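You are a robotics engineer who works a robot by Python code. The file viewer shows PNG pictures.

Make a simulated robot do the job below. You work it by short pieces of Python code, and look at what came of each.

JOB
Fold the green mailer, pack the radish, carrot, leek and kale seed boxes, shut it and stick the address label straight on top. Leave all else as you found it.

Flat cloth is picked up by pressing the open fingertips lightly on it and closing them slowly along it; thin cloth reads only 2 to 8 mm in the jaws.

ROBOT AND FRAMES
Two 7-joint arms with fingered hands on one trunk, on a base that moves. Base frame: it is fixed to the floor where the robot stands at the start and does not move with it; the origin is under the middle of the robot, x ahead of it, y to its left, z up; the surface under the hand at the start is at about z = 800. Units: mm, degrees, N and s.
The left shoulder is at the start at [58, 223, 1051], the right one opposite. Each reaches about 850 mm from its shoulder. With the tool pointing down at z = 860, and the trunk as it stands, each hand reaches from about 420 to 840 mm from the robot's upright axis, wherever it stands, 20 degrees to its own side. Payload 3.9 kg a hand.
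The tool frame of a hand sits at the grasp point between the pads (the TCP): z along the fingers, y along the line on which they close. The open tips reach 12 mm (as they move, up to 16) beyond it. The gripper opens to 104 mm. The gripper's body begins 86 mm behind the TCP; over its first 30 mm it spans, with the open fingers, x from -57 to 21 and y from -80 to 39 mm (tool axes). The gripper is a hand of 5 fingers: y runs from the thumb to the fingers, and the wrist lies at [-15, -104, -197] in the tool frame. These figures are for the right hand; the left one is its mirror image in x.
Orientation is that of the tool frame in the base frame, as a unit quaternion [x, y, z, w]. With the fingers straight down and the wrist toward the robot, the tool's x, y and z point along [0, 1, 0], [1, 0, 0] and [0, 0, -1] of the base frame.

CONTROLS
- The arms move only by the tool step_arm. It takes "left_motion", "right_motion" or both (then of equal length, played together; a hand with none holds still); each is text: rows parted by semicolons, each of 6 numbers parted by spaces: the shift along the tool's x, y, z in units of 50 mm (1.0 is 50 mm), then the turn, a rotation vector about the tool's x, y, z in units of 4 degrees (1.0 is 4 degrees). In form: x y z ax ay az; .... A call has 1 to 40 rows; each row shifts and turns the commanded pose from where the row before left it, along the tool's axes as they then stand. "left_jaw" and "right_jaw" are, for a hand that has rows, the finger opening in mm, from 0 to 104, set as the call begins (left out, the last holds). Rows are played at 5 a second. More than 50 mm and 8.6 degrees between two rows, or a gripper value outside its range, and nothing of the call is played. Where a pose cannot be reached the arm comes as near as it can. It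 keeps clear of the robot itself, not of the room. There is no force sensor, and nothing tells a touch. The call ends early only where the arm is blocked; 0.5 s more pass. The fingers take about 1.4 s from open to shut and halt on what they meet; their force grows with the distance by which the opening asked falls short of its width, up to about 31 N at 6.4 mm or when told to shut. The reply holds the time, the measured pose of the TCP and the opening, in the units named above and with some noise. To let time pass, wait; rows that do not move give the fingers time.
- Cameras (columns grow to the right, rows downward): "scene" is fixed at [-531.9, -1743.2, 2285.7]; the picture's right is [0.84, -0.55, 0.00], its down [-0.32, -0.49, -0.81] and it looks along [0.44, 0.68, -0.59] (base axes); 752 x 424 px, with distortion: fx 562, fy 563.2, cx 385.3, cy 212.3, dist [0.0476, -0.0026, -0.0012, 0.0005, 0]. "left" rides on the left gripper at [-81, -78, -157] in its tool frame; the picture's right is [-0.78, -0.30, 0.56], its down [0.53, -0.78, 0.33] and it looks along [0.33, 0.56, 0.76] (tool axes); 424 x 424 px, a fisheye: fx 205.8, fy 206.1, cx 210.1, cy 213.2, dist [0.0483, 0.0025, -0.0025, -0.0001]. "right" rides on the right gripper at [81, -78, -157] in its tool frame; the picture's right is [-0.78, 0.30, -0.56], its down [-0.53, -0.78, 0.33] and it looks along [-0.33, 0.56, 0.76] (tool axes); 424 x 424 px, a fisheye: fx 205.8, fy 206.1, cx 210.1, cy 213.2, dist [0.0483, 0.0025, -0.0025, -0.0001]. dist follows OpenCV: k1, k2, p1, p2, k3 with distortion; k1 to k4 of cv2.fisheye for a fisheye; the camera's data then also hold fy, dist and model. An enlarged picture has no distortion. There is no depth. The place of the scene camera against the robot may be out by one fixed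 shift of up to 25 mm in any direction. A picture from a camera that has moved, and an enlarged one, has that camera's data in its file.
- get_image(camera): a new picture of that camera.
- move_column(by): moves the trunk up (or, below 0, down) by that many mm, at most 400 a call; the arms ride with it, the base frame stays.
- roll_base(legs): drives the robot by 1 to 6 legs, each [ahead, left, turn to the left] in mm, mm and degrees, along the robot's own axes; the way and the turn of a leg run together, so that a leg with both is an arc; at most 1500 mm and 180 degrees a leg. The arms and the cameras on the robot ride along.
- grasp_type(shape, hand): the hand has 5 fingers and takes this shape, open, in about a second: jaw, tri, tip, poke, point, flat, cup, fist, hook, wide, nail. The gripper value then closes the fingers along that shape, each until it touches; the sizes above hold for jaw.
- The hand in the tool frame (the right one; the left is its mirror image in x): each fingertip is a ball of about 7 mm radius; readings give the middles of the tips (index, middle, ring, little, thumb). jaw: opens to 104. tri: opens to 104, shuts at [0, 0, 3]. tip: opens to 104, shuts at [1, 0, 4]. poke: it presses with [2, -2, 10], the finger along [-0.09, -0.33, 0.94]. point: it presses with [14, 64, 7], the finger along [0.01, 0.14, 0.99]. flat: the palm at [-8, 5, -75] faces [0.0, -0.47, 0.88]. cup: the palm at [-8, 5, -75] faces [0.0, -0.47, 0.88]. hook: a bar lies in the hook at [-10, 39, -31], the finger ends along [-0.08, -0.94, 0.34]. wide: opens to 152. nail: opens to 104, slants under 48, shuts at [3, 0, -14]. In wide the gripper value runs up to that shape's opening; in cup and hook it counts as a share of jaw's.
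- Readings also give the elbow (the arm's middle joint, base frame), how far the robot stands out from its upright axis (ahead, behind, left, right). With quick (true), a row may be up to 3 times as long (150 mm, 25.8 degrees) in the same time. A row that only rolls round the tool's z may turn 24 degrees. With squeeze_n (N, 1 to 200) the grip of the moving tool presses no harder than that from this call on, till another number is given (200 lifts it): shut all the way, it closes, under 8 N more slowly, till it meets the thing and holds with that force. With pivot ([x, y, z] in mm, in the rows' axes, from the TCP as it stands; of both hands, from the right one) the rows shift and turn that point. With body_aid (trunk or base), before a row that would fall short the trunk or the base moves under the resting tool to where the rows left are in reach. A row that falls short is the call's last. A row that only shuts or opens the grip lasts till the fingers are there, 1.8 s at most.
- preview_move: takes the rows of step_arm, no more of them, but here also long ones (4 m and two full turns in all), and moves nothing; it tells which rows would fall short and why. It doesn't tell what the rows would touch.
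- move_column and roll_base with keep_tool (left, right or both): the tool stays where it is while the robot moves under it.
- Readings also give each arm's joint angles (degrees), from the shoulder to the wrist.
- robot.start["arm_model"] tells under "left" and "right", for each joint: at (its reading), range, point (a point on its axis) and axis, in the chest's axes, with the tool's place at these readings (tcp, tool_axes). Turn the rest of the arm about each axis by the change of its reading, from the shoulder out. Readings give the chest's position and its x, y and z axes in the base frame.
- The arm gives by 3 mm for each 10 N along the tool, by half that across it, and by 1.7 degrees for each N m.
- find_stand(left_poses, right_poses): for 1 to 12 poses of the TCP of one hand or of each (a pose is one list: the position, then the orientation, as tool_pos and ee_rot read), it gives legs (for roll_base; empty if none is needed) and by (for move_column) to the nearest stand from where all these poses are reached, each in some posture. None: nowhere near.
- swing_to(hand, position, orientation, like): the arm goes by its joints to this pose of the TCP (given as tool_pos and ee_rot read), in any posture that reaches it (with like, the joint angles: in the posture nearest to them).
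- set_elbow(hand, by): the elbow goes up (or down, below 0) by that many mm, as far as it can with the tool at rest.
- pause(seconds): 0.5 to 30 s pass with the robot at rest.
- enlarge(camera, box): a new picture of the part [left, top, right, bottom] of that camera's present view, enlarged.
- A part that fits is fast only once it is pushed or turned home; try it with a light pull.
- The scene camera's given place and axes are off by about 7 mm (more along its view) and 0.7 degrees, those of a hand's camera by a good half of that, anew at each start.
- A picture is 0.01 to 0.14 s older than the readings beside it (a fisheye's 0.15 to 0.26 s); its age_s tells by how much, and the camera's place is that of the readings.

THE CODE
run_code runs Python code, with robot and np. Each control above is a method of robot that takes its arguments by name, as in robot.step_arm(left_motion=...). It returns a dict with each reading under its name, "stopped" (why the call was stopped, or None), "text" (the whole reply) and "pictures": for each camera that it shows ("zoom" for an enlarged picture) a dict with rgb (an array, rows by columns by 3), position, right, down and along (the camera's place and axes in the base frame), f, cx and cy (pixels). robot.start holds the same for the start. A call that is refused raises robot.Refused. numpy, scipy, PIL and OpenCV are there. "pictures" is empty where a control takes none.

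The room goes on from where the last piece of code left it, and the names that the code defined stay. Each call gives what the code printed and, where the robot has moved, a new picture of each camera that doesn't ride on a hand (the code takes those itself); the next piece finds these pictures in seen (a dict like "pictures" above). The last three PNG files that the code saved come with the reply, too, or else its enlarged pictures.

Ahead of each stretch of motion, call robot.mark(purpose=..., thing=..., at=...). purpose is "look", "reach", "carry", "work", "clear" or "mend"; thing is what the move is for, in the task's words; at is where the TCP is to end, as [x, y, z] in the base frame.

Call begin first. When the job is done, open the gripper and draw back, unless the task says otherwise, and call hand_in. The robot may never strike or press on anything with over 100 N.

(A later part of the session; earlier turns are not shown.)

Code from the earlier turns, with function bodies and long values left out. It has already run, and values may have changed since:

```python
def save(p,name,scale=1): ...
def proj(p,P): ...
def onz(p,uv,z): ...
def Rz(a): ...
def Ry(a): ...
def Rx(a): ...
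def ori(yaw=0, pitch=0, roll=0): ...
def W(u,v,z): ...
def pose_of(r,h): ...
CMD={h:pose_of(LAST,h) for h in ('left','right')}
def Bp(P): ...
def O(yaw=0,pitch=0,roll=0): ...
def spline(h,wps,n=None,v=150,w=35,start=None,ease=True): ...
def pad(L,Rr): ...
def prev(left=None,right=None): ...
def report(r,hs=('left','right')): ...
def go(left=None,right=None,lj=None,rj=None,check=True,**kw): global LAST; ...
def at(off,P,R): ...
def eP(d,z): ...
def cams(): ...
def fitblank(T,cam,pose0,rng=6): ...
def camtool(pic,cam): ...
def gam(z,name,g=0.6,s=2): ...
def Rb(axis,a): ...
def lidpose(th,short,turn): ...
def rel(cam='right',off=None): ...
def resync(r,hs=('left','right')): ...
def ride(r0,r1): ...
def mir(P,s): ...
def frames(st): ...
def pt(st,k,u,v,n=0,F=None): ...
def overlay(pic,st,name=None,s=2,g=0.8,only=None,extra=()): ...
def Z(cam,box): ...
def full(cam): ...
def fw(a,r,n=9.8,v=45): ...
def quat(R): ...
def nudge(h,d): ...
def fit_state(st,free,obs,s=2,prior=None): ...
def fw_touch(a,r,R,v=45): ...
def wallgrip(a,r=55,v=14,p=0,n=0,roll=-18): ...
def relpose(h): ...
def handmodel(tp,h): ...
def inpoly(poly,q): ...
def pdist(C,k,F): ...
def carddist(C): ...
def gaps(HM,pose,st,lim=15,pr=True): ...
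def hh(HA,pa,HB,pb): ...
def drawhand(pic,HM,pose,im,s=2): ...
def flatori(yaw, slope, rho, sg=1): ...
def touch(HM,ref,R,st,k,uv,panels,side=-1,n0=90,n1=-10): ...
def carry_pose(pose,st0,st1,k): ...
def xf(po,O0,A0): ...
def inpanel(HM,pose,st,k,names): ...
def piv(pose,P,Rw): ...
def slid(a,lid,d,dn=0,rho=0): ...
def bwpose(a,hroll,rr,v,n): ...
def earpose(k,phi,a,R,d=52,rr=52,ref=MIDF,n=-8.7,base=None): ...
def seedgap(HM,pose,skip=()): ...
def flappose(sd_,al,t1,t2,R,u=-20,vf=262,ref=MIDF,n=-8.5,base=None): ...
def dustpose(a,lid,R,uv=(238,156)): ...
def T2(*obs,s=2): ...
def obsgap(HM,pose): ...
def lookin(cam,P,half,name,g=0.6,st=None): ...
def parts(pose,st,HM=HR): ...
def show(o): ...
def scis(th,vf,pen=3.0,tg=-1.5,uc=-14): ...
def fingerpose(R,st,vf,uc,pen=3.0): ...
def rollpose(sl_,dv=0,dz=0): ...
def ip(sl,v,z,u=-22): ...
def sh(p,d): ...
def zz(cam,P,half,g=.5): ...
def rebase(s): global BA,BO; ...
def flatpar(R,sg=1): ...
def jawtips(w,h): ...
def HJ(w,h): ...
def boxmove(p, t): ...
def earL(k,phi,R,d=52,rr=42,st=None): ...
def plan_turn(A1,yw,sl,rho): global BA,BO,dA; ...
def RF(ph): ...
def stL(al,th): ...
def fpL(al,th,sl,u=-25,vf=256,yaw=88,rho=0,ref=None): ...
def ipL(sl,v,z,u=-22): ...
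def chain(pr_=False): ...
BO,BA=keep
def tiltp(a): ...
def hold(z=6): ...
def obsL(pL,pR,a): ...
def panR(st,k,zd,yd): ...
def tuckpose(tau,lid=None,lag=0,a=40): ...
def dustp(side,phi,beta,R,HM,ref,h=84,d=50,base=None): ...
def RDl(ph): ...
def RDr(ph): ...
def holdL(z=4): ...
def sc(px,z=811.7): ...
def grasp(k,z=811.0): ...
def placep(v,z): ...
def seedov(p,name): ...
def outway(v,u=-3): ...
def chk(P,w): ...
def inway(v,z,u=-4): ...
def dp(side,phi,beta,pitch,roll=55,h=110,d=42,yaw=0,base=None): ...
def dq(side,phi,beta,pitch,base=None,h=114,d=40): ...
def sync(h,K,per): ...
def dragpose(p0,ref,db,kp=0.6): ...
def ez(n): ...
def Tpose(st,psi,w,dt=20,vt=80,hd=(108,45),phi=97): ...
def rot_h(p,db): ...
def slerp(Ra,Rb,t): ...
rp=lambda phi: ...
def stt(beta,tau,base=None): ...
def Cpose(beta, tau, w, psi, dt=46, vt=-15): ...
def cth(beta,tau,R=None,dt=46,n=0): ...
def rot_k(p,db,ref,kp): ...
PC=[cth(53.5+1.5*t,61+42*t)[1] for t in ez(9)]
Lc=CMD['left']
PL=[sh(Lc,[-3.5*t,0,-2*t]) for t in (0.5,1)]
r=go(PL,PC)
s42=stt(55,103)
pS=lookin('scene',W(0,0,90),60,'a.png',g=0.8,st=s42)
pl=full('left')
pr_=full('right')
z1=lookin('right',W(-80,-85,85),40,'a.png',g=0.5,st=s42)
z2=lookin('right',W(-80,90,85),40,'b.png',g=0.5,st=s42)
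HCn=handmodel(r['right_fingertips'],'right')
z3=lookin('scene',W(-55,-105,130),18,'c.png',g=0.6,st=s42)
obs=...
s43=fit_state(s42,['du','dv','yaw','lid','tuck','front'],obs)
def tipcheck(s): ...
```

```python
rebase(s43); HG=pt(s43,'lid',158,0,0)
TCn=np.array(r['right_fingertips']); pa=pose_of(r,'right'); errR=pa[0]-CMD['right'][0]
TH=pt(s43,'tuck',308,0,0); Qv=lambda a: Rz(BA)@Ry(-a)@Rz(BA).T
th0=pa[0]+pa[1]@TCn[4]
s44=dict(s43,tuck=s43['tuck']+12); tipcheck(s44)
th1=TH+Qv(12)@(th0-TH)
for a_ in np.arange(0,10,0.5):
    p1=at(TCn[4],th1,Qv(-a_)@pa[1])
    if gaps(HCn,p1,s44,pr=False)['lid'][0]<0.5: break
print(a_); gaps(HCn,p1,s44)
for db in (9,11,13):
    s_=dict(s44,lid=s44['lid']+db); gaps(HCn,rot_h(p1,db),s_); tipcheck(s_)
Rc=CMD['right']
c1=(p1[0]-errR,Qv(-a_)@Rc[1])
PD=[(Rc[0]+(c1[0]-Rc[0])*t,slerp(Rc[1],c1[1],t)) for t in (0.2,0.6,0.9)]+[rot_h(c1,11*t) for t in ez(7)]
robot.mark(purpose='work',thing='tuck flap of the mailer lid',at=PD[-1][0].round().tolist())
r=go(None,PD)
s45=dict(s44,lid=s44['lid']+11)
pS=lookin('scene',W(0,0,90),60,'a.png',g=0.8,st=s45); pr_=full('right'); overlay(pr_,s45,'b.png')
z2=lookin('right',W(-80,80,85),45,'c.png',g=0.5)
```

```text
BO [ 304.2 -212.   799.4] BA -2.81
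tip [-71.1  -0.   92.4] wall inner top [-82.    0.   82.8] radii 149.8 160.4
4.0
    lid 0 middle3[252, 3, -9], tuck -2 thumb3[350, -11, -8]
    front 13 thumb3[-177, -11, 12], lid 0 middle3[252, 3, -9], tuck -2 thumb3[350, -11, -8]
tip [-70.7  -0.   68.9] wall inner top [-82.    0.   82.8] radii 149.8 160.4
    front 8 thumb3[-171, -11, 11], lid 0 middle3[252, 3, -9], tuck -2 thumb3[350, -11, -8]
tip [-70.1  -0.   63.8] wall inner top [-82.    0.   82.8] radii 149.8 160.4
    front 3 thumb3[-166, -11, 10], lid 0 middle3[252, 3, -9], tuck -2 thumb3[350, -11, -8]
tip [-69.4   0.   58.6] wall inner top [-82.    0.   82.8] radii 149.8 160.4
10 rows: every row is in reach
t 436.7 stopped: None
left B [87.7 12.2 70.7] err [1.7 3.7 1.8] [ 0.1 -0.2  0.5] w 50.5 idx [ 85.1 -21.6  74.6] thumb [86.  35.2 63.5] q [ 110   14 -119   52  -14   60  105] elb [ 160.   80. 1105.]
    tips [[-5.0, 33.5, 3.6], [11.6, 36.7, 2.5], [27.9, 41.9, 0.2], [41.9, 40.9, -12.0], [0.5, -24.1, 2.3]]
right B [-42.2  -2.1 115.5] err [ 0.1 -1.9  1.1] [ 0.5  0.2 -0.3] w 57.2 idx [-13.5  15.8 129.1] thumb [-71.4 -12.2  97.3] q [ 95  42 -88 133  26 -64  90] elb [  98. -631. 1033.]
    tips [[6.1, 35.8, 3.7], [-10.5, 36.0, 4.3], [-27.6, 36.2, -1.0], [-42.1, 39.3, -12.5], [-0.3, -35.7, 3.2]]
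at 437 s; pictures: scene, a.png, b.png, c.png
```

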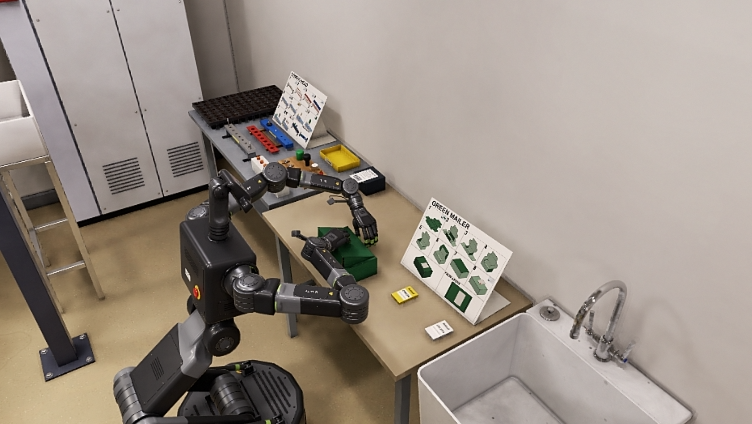

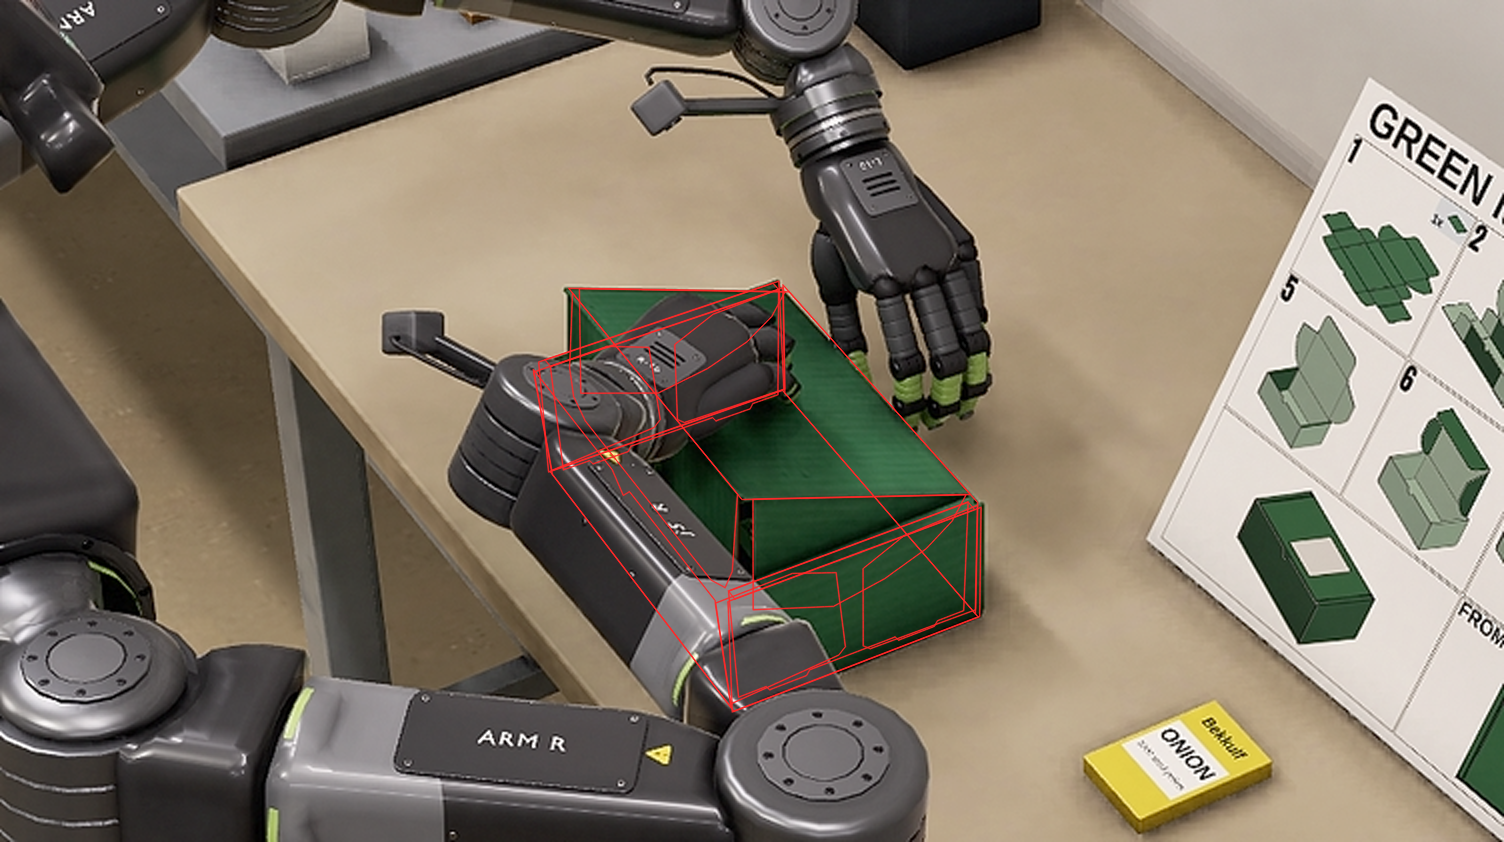

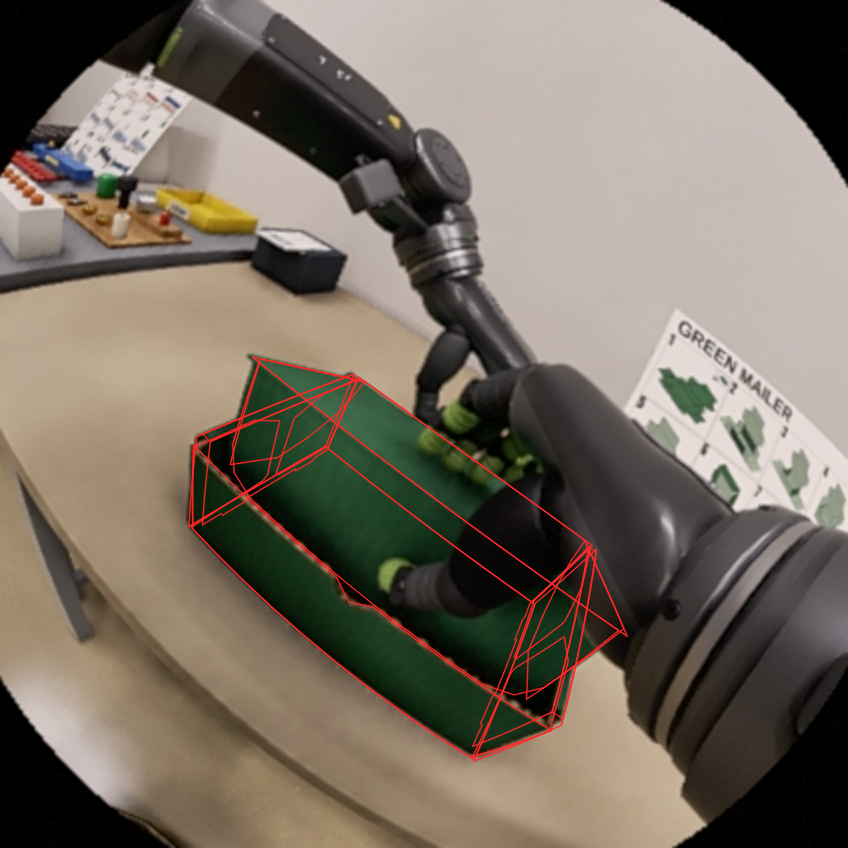

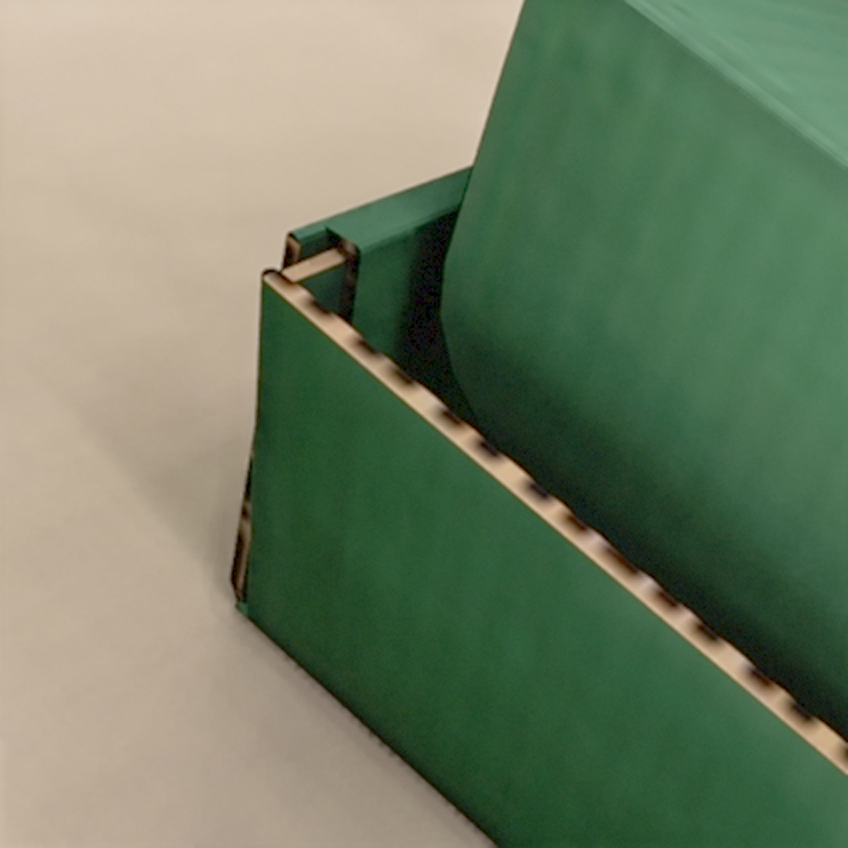

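```python
TCn=np.array(r['right_fingertips']); HCn=handmodel(TCn,'right'); pa=pose_of(r,'right'); errR=pa[0]-CMD['right'][0]
Rc=CMD['right']; RF=O(28,-7,0); F=frames(s45); m0=F['lid'][0].T@(pa[0]+pa[1]@TCn[1]-F['lid'][1]); print(m0)
b0=s45['lid']+s45['back']-90
PE=[]; 
for t in ez(11):
    tb=np.clip((t-0.2)/0.8,0,1); beta=b0+(92-b0)*tb; s=stt(beta,100-12*tb,s45); R=slerp(Rc[1],RF,min(1,t*1.25))
    p=touch(HCn,TCn[1],R,s,'lid',(m0[0]+6*t,m0[1]),['lid'],side=-1,n0=30)
    p=(p[0]-np.array([0,0,1.2]),p[1]); PE.append(p); g=gaps(HCn,p,s,pr=False); print(round(beta),Bp(p[0]).round(),Bp(p[0]+R@TCn[4]).round(),[(k,round(v[0]),v[1]) for k,v in g.items() if v[0]<10])
prev(None,PE)
```

```text
[251.63789539   1.80665593  -8.07779557]
69 [-42.  -3. 115.] [-71. -13.  97.] [('front', 9, 'thumb3'), ('lid', -1, 'middle3'), ('tuck', -8, 'thumb3')]
69 [-43.  -3. 117.] [-73. -15. 101.] [('lid', -1, 'middle3'), ('tuck', -6, 'thumb3')]
69 [-44.  -4. 119.] [-75. -17. 106.] [('lid', -1, 'middle3'), ('tuck', -3, 'thumb3')]
72 [-41.  -5. 137.] [-72. -19. 126.] [('lid', -2, 'thumb3'), ('tuck', -3, 'thumb3')]
76 [-50.  -5. 114.] [-81. -20. 106.] [('lid', -1, 'middle3'), ('tuck', 3, 'thumb3')]
79 [-52.  -5. 112.] [-84. -21. 107.] [('lid', -1, 'middle3'), ('tuck', 5, 'thumb3')]
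82 [-54.  -6. 109.] [-85. -22. 107.] [('lid', -1, 'middle3'), ('tuck', 6, 'thumb3')]
86 [-55.  -5. 106.] [-87. -23. 107.] [('lid', -1, 'middle3')]
89 [-56.  -5. 101.] [-88. -23. 102.] [('front', 10, 'thumb3'), ('lid', -1, 'middle3')]
91 [-57.  -5.  97.] [-89. -23.  98.] [('front', 6, 'thumb3'), ('lid', -1, 'middle3')]
92 [-57.  -5.  95.] [-89. -23.  97.] [('front', 5, 'thumb3'), ('lid', -1, 'middle3')]
11 rows: every row is in reach
at 437 s; pictures: scene
```

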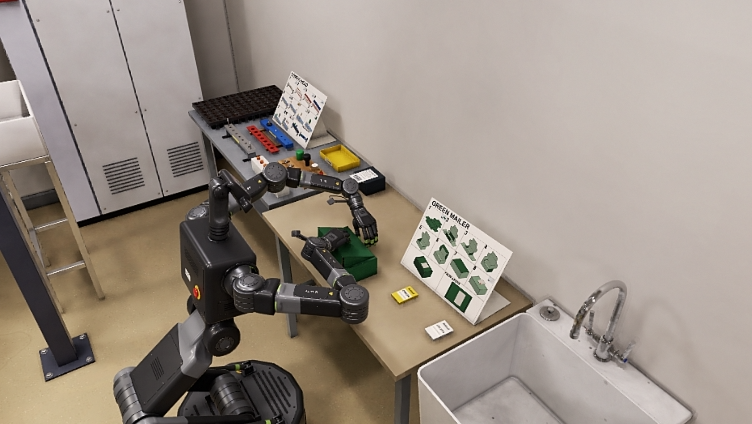

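```python
RF=O(28,-9,0); PE=[]
for t in ez(11):
    tb=np.clip((t-0.2)/0.8,0,1); beta=b0+(92-b0)*tb; s=stt(beta,100-12*tb,s45); R=slerp(Rc[1],RF,min(1,t*1.1))
    p=at(TCn[1],pt(s,'lid',m0[0]+9*min(1,t*1.5),m0[1]+1.5,-8.3),R)
    p=(p[0]-np.array([0,0,1.0]),p[1]); PE.append(p); g=gaps(HCn,p,s,pr=False); print(round(beta),Bp(p[0]).round(),Bp(p[0]+R@TCn[4]).round(),[(k,round(v[0]),v[1]) for k,v in g.items() if v[0]<10])
robot.mark(purpose='work',thing='mailer lid',at=PE[-1][0].round().tolist())
r=go(None,PE)
s46=stt(91,89,s45)
pS=lookin('scene',W(0,0,60),45,'a.png',g=0.7); pr_=full('right'); overlay(pr_,s46,'b.png'); pl=full('left'); overlay(pl,s46,'c.png')
```

```text
69 [-42.  -1. 115.] [-72. -12.  98.] [('front', 9, 'thumb3'), ('lid', -1, 'middle3'), ('tuck', -7, 'thumb3')]
69 [-44.  -2. 117.] [-74. -13. 101.] [('lid', -1, 'middle3'), ('tuck', -5, 'thumb3')]
69 [-46.  -2. 119.] [-76. -15. 106.] [('lid', -1, 'middle3'), ('tuck', -1, 'thumb3')]
72 [-50.  -3. 117.] [-81. -17. 106.] [('lid', -1, 'middle3'), ('tuck', 2, 'thumb3')]
76 [-53.  -3. 114.] [-85. -18. 106.] [('lid', -1, 'middle3'), ('tuck', 6, 'thumb3')]
79 [-56.  -4. 112.] [-88. -19. 106.] [('lid', -1, 'middle3'), ('tuck', 9, 'thumb3')]
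82 [-59.  -4. 109.] [-91. -20. 105.] [('lid', -1, 'middle3')]
86 [-60.  -4. 105.] [-91. -21. 105.] [('lid', -1, 'middle3')]
89 [-60.  -4. 102.] [-91. -21. 104.] [('lid', -1, 'middle3')]
91 [-60.  -4.  98.] [-92. -21. 100.] [('front', 10, 'thumb3'), ('lid', -1, 'middle3')]
92 [-60.  -4.  96.] [-92. -21.  99.] [('front', 8, 'thumb3'), ('lid', -1, 'middle3')]
11 rows: every row is in reach
t 439.6 stopped: None
left B [87.6 13.1 70.4] err [1.6 4.6 1.5] [ 0.2 -0.2  0.6] w 71.7 idx [ 84.8 -29.6  75.5] thumb [83.2 54.3 58.5] q [ 110   14 -119   52  -14   60  105] elb [ 160.   84. 1106.]
    tips [[-6.0, 42.4, 4.3], [11.0, 42.3, 4.2], [27.9, 41.9, 0.2], [41.9, 40.9, -12.0], [-0.6, -43.0, 3.2]]
right B [-58.6  -3.7  98.8] err [1.5 0.1 2.3] [ 0.4 -0.4 -0.4] w 58.0 idx [-30.6  17.9  89.9] thumb [-91.2 -21.1 100.8] q [109  27 -90 112  74 -76  64] elb [ 136. -557. 1102.]
    tips [[6.1, 35.8, 3.7], [-10.5, 36.0, 4.3], [-27.6, 36.2, -1.0], [-41.7, 38.1, -11.7], [-0.4, -36.8, 3.4]]
at 440 s; pictures: scene, a.png, b.png, c.png
```

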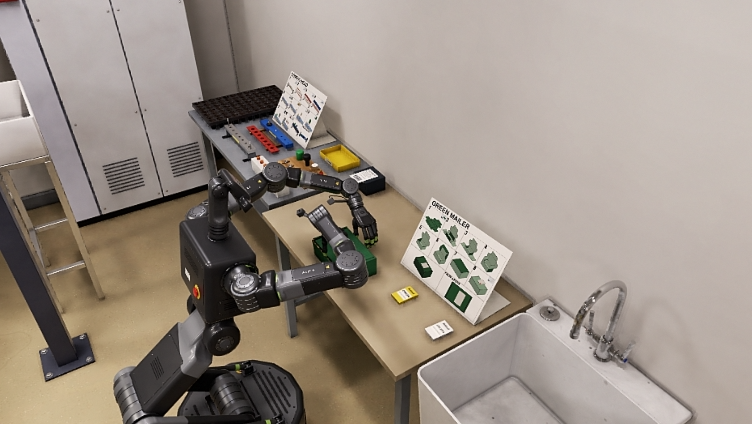

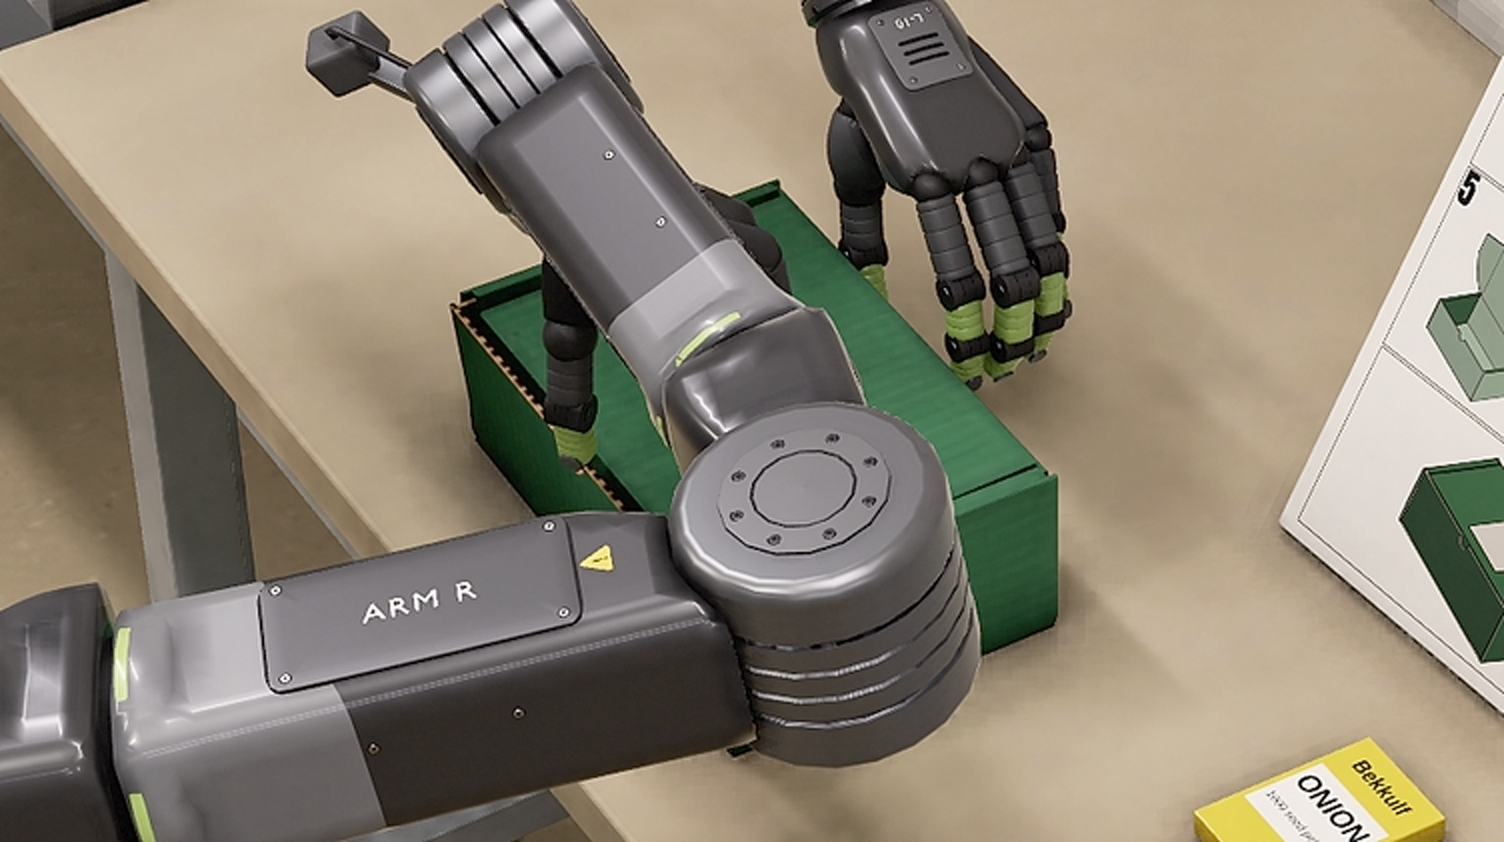

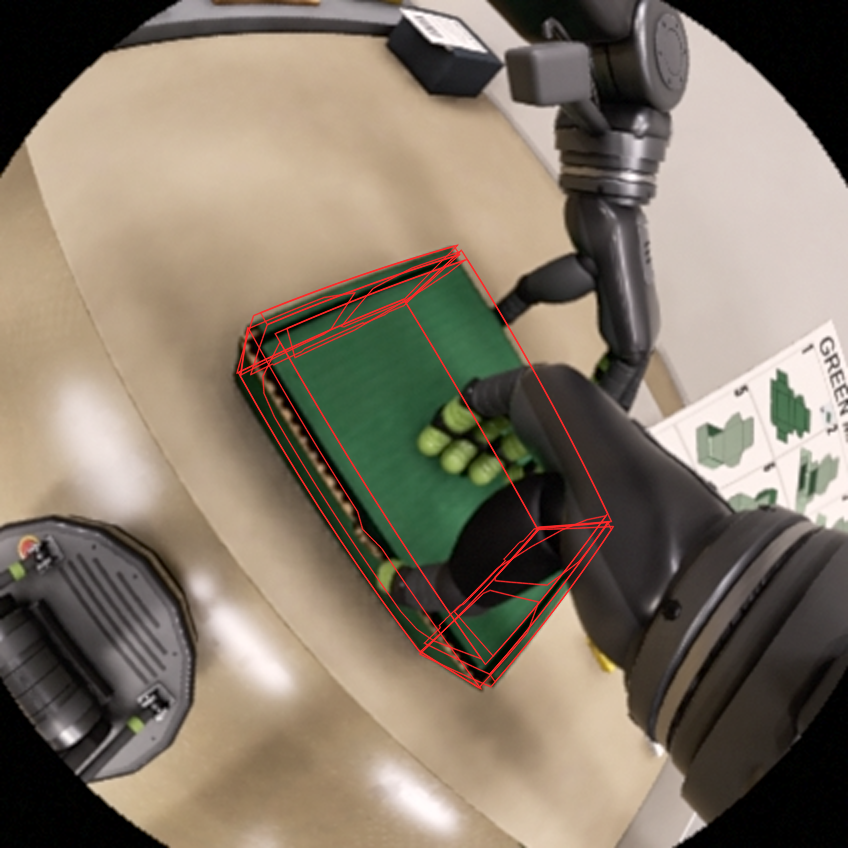

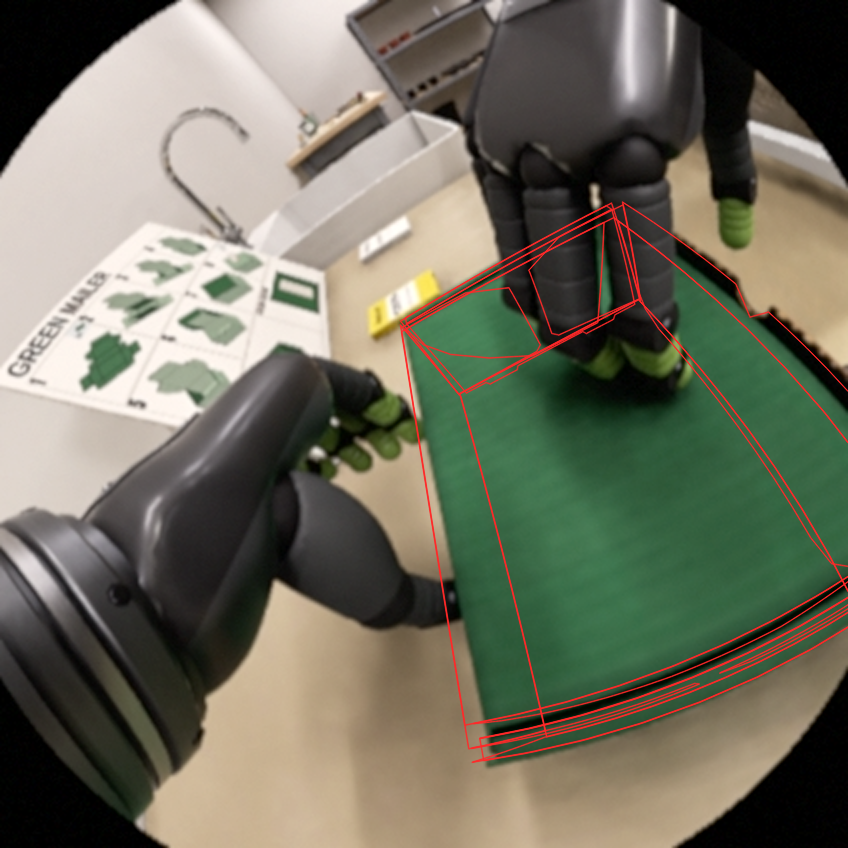

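```python
DL=np.array([660,215,880.])
zs=lookin('scene',DL,22,'a.png',g=0.7)
zr=lookin('right',DL,36,'b.png',g=0.6)
print(zs['position'],zr['position'])
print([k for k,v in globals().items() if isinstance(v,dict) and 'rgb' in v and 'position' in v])
```

```text
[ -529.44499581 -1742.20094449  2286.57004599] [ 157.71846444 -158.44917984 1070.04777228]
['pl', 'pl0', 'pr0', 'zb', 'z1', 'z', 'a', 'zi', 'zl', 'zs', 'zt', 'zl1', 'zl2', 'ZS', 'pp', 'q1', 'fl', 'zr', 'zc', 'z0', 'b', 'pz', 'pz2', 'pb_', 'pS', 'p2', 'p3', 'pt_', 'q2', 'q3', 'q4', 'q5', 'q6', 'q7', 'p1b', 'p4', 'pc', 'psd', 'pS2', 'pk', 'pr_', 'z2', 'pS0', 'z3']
at 440 s; pictures: a.png, b.png
```

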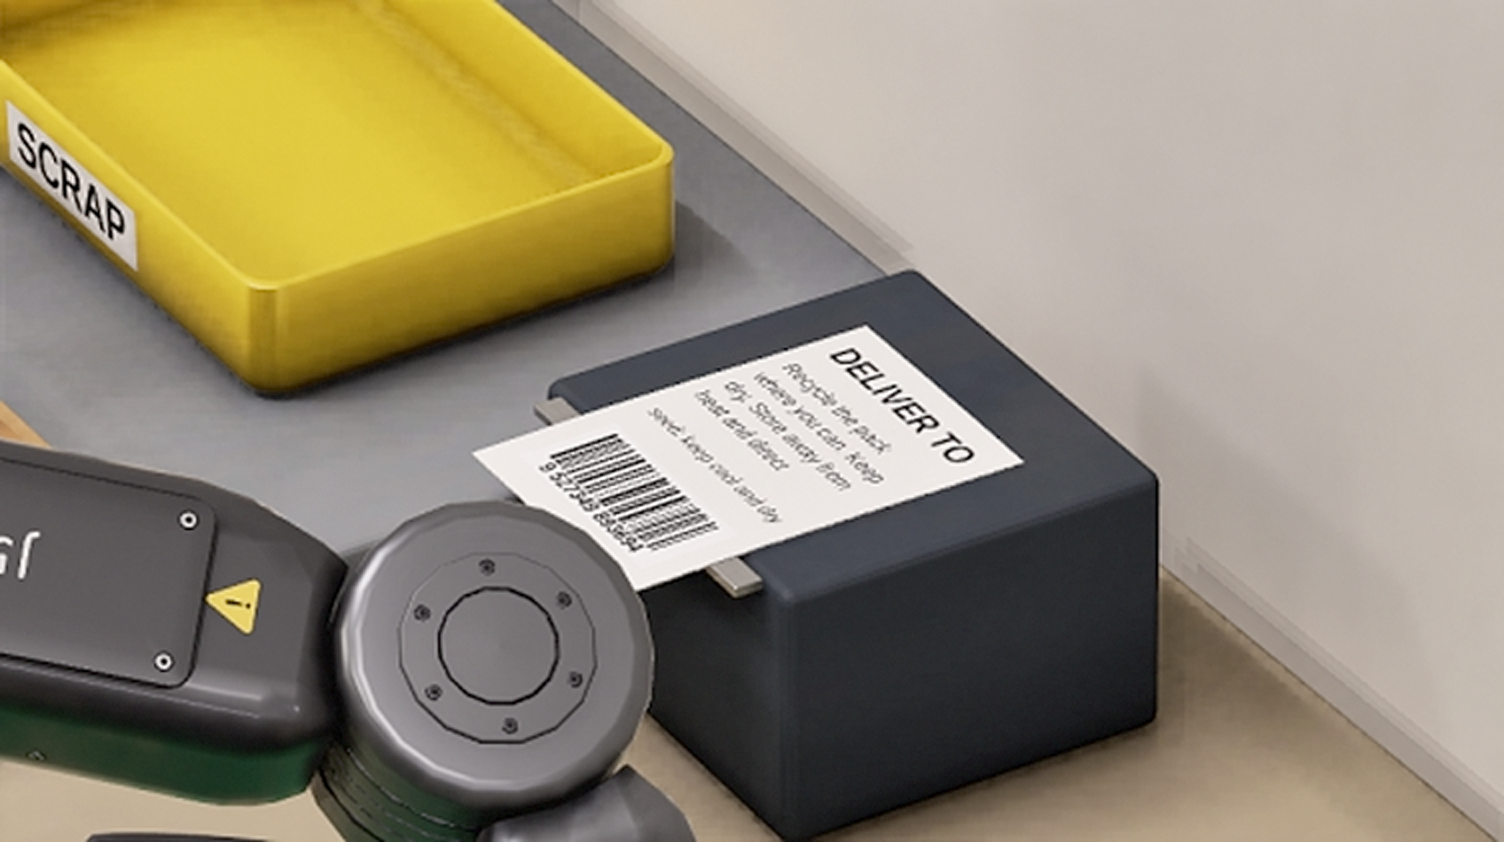

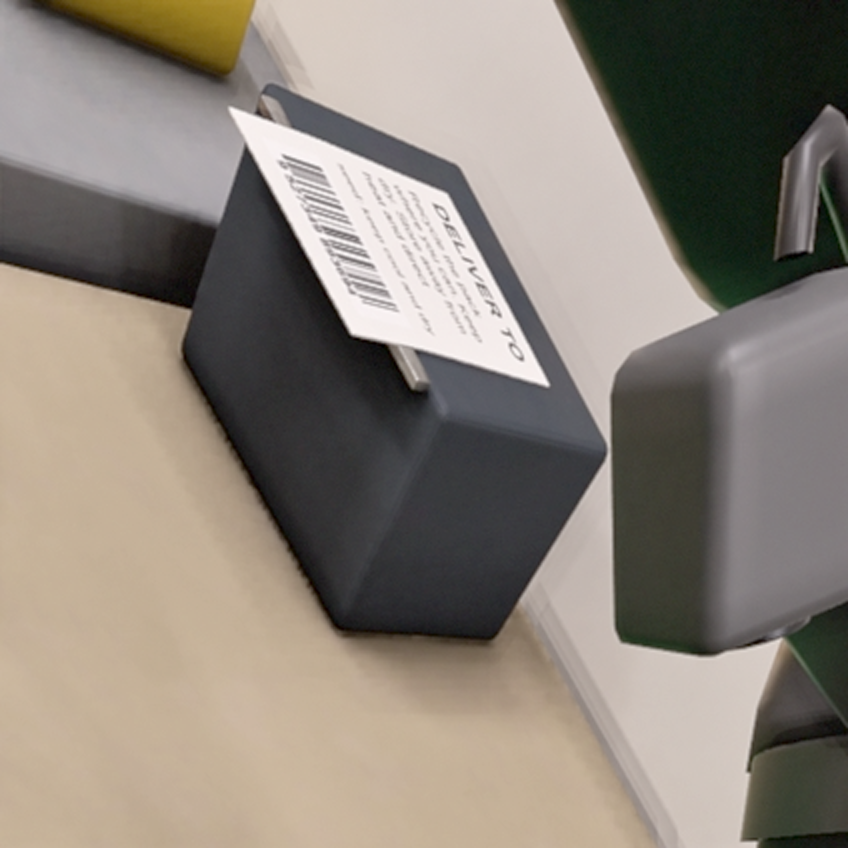

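```python
pairs={'nearL':((472,454),(229,107)),'farL':((867,325),(446,192)),'farR':((1023,461),(549,386)),'barR_front':((735,592),(414,386)),'barR_back':((761,582),(429,385)),'topFR':((790,600),(441,417)),'topBR':((1158,478),(606,452)),'botBR':((1155,718),(496,638)),'topBL':((912,270),(456,163))}
LP={}
for k,(u1,u2) in pairs.items():
    LP[k],e=T2((zs,u1),(zr,u2)); print(k,LP[k].round(1),e)
```

```text
nearL [603.2 254.9 872.4] [1.4 1.4]
farL [718.6 253.7 872.9] [1.5 1.5]
farR [715.3 175.9 873.7] [1.7 1.7]
barR_front [625.3 166.3 871. ] [1.7 1.7]
barR_back [632.4 165.9 872.1] [1.4 1.4]
topFR [636.5 159.1 868.9] [1.5 1.5]
topBR [742.3 156.  870.3] [1.4 1.4]
botBR [740.1 153.1 801.2] [1.7 1.7]
topBL [744.7 273.8 871. ] [1.2 1.2]
at 440 s; pictures: none, as the robot has not moved
```

```python
LP['nearR']=onz(zr,(np.array([353,337])+.5)/2-.5,873.3); print(LP['nearR'])
LN=np.array([601.8,216.3,872.7]); LYAW=-1.3
PIT=58
RG=ori(LYAW,PIT); gL=(LN+Rz(LYAW)@[11,1.5,1.5],RG)
preL=(gL[0]+Rz(LYAW)@[-55,0,6],RG)
Lc=CMD['left']
wps=[(sh(Lc,[16,8,22])[0],slerp(Lc[1],RG,0.03)),(W(115,110,135),slerp(Lc[1],RG,0.3)),(np.array([480,90,925.]),slerp(Lc[1],RG,0.75)),preL]
PL=spline('left',wps,v=[80,200,200,170],w=37)
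H70=HJ(70,'left'); H30=HJ(30,'left')
print(len(PL),min((round(v[0]),k,v[1]) for p in PL[3:] for k,v in gaps(H70,p,s46,pr=False).items()),min(obsgap(H70,p) for p in PL))
gaps(H30,gL,s46,lim=40)
prev(PL+spline('left',[gL],start=preL,v=60),None)
pl_=(W(-38,-17,135),O(0,62))
prev(spline('left',[(gL[0]+[-60,-10,50],RG),(np.array([380,-60,960.]),O(-8,60)),pl_],start=None,v=400,w=200)[-1:] if False else [PL[len(PL)//2],preL,gL,(gL[0]+[-60,-10,50],RG),(np.array([380,-60,960.]),O(-8,60)),pl_],None)
```

```text
[596.80527124 173.28712681 873.3       ]
20 (10, 'back', 'thumb3') (28, 'dispenser', 'middle3')
    table 34 wristjoint
26 rows: every row is in reach
6 rows: every row is in reach
at 440 s; pictures: scene
```

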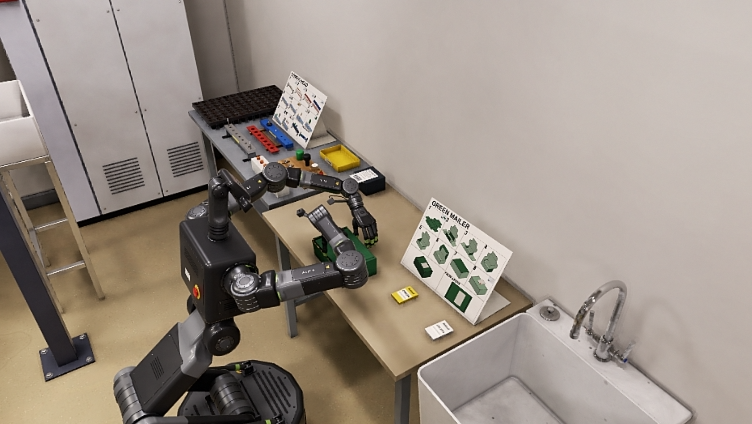

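```python
Rc=CMD['right']
robot.mark(purpose='work',thing='mailer lid',at=sh(Rc,[0,0,-2.5])[0].round().tolist())
r=go(None,[sh(Rc,[0,0,-1.5]),sh(Rc,[0,0,-2.5])])
WR=(W(20,-150,165),O(55,5))
PR=spline('right',[sh(Rc,[0,-2,22]),(W(-30,-70,150),O(42,-2)),WR],v=[60,130,130],w=30)
print(min(hh(H70,a_,HCn,b_) for a_,b_ in zip(*pad(PL,PR))), gaps(HCn,WR,s46,pr=False)['card'][0])
robot.mark(purpose='reach',thing='address label',at=preL[0].round().tolist())
r=go(PL,PR)
pS=lookin('scene',W(0,0,60),45,'a.png',g=0.7); pr_=full('right'); overlay(pr_,s46,'b.png'); pl=full('left'); save(pl,'c.png',2)
```

```text
2 rows: every row is in reach
t 440.4 stopped: None
left B [87.1 12.1 70.2] err [1.1 3.5 1.3] [ 0.2 -0.2  0.6] w 71.7 idx [ 84.3 -30.6  75.3] thumb [82.6 53.3 58.3] q [ 110   14 -119   52  -14   60  105] elb [ 157.   82. 1104.]
    tips [[-6.0, 42.4, 4.3], [11.0, 42.3, 4.2], [27.9, 41.9, 0.2], [41.9, 40.9, -12.0], [-0.6, -43.0, 3.2]]
right B [-57.3  -3.6  98.4] err [2.8 0.2 4.4] [ 0.7 -0.7 -0.3] w 57.0 idx [-29.3  18.   89.7] thumb [-89.8 -21.1 100.2] q [109  27 -90 112  74 -76  64] elb [ 137. -559. 1103.]
    tips [[6.1, 35.8, 3.7], [-10.6, 35.0, 4.1], [-27.6, 36.2, -1.0], [-41.7, 38.1, -11.7], [-0.4, -36.8, 3.4]]
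(65, 'palm', 'ring1') 185.3747871857624
20 rows: every row is in reach
t 445.1 stopped: None
left B [229.1 446.9  84.5] err [-3.2  4.3  3.7] [ 0.2 -0.3  0.5] w 71.7 idx [255.3 441.7 118.3] thumb [209.3 445.8  46.2] q [ 53  41 -28  62 -43   1  90] elb [ 28. 227. 884.]
    tips [[-6.0, 42.4, 4.3], [11.0, 42.3, 4.2], [27.9, 41.9, 0.2], [41.9, 40.9, -12.0], [-0.6, -43.0, 3.2]]
right B [  20.3 -150.   165. ] err [0.3 0.  0. ] [ 0.3 -0.1 -0.4] w 58.0 idx [  36.2 -117.1  164.6] thumb [  -0.4 -179.8  158.2] q [103  54 -78 103  97 -62  -2] elb [  49. -682. 1075.]
    tips [[6.1, 35.8, 3.7], [-11.6, 37.3, 4.2], [-27.6, 36.2, -1.0], [-41.7, 38.1, -11.7], [-0.4, -36.8, 3.4]]
at 445 s; pictures: scene, a.png, b.png, c.png
```

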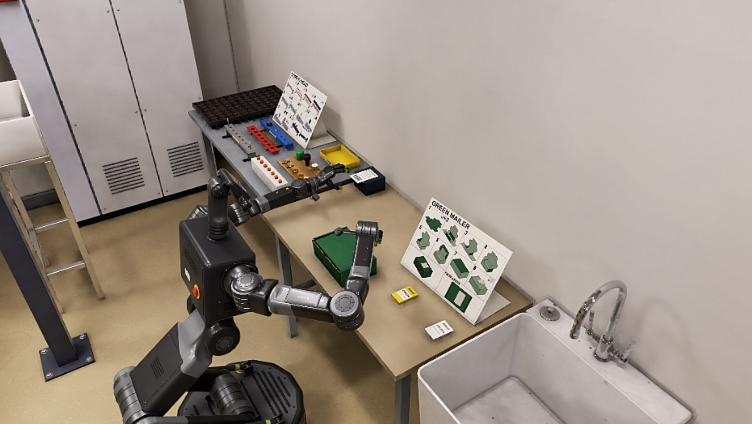

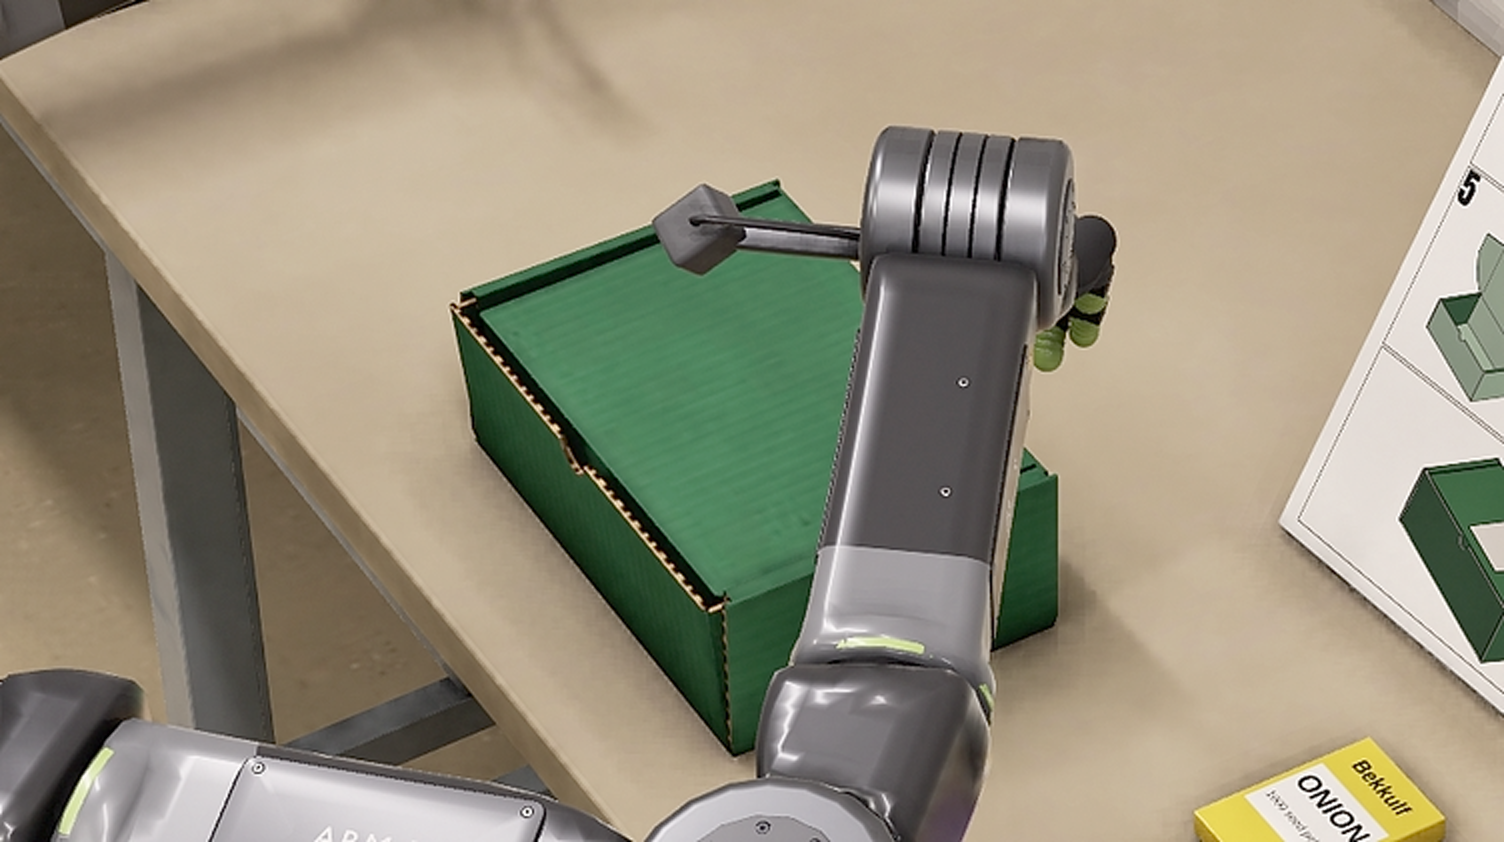

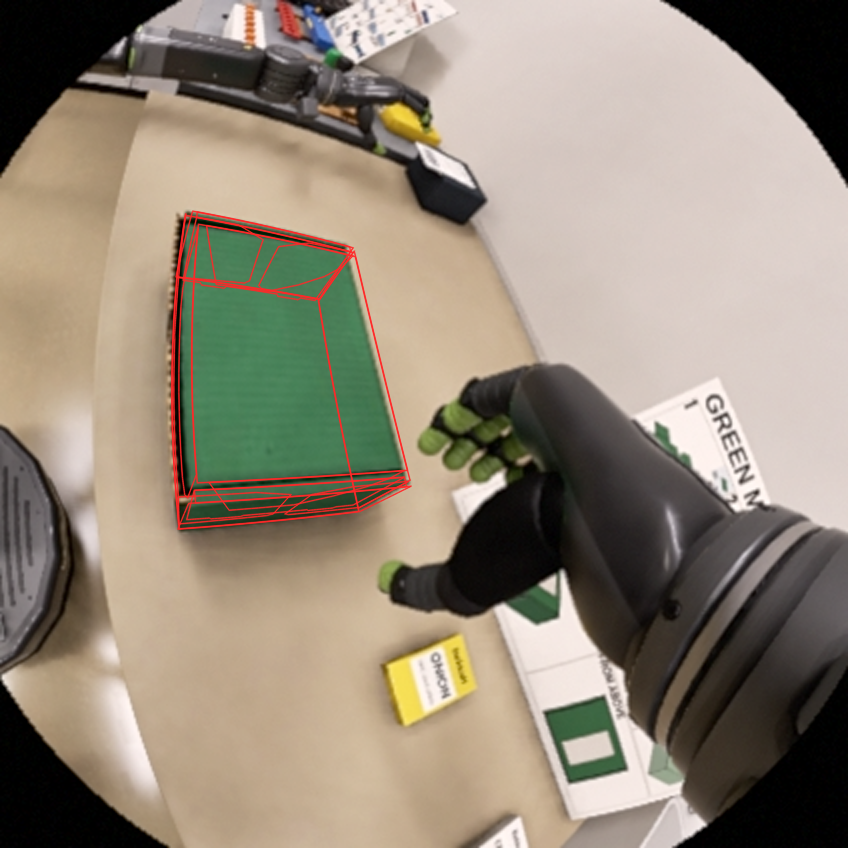

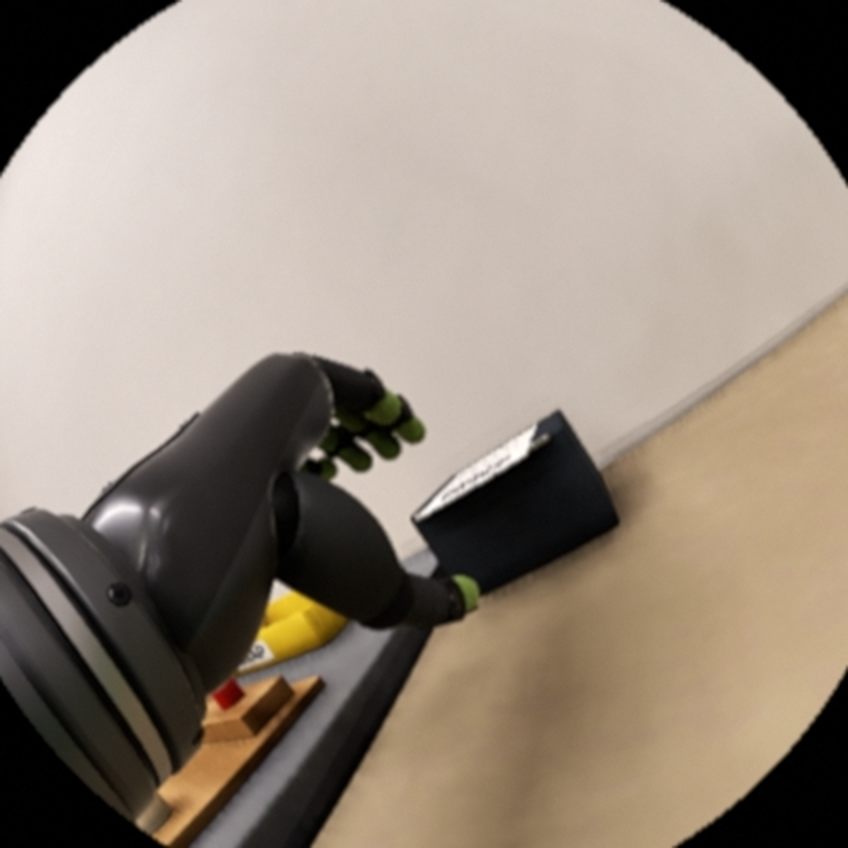

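```python
robot.mark(purpose='reach',thing='address label',at=gL[0].round().tolist())
r=robot.grasp_type(shape='tri',hand='left'); report(r,('left',))
zl=lookin('left',LN+[20,0,0],48,'a.png',g=0.6)
zs=lookin('scene',DL,22,'b.png',g=0.7)
print(proj(zl,np.array([LP['nearL'],LP['nearR'],LP['farR'],LP['barR_front']]))*2+.5)
```

```text
t 446.0 stopped: None
left B [229.5 445.6  86.3] err [-2.8  2.9  5.5] [ 0.1 -0.4  0.4] w 96.3 idx [261.5 438.  130.3] thumb [199.8 443.8  34.9] q [ 53  41 -28  62 -42   1  91] elb [ 29. 228. 888.]
    tips [[-8.5, 54.1, 4.0], [9.1, 59.1, 4.9], [24.7, -7.0, -52.3], [36.8, -10.4, -57.1], [-0.9, -59.4, 1.6]]
[[161.02839945 573.23086735]
 [651.35365449 281.44800323]
 [661.63442777 173.11552814]
 [711.9649863  231.45501405]]
at 447 s; pictures: scene, a.png, b.png
```

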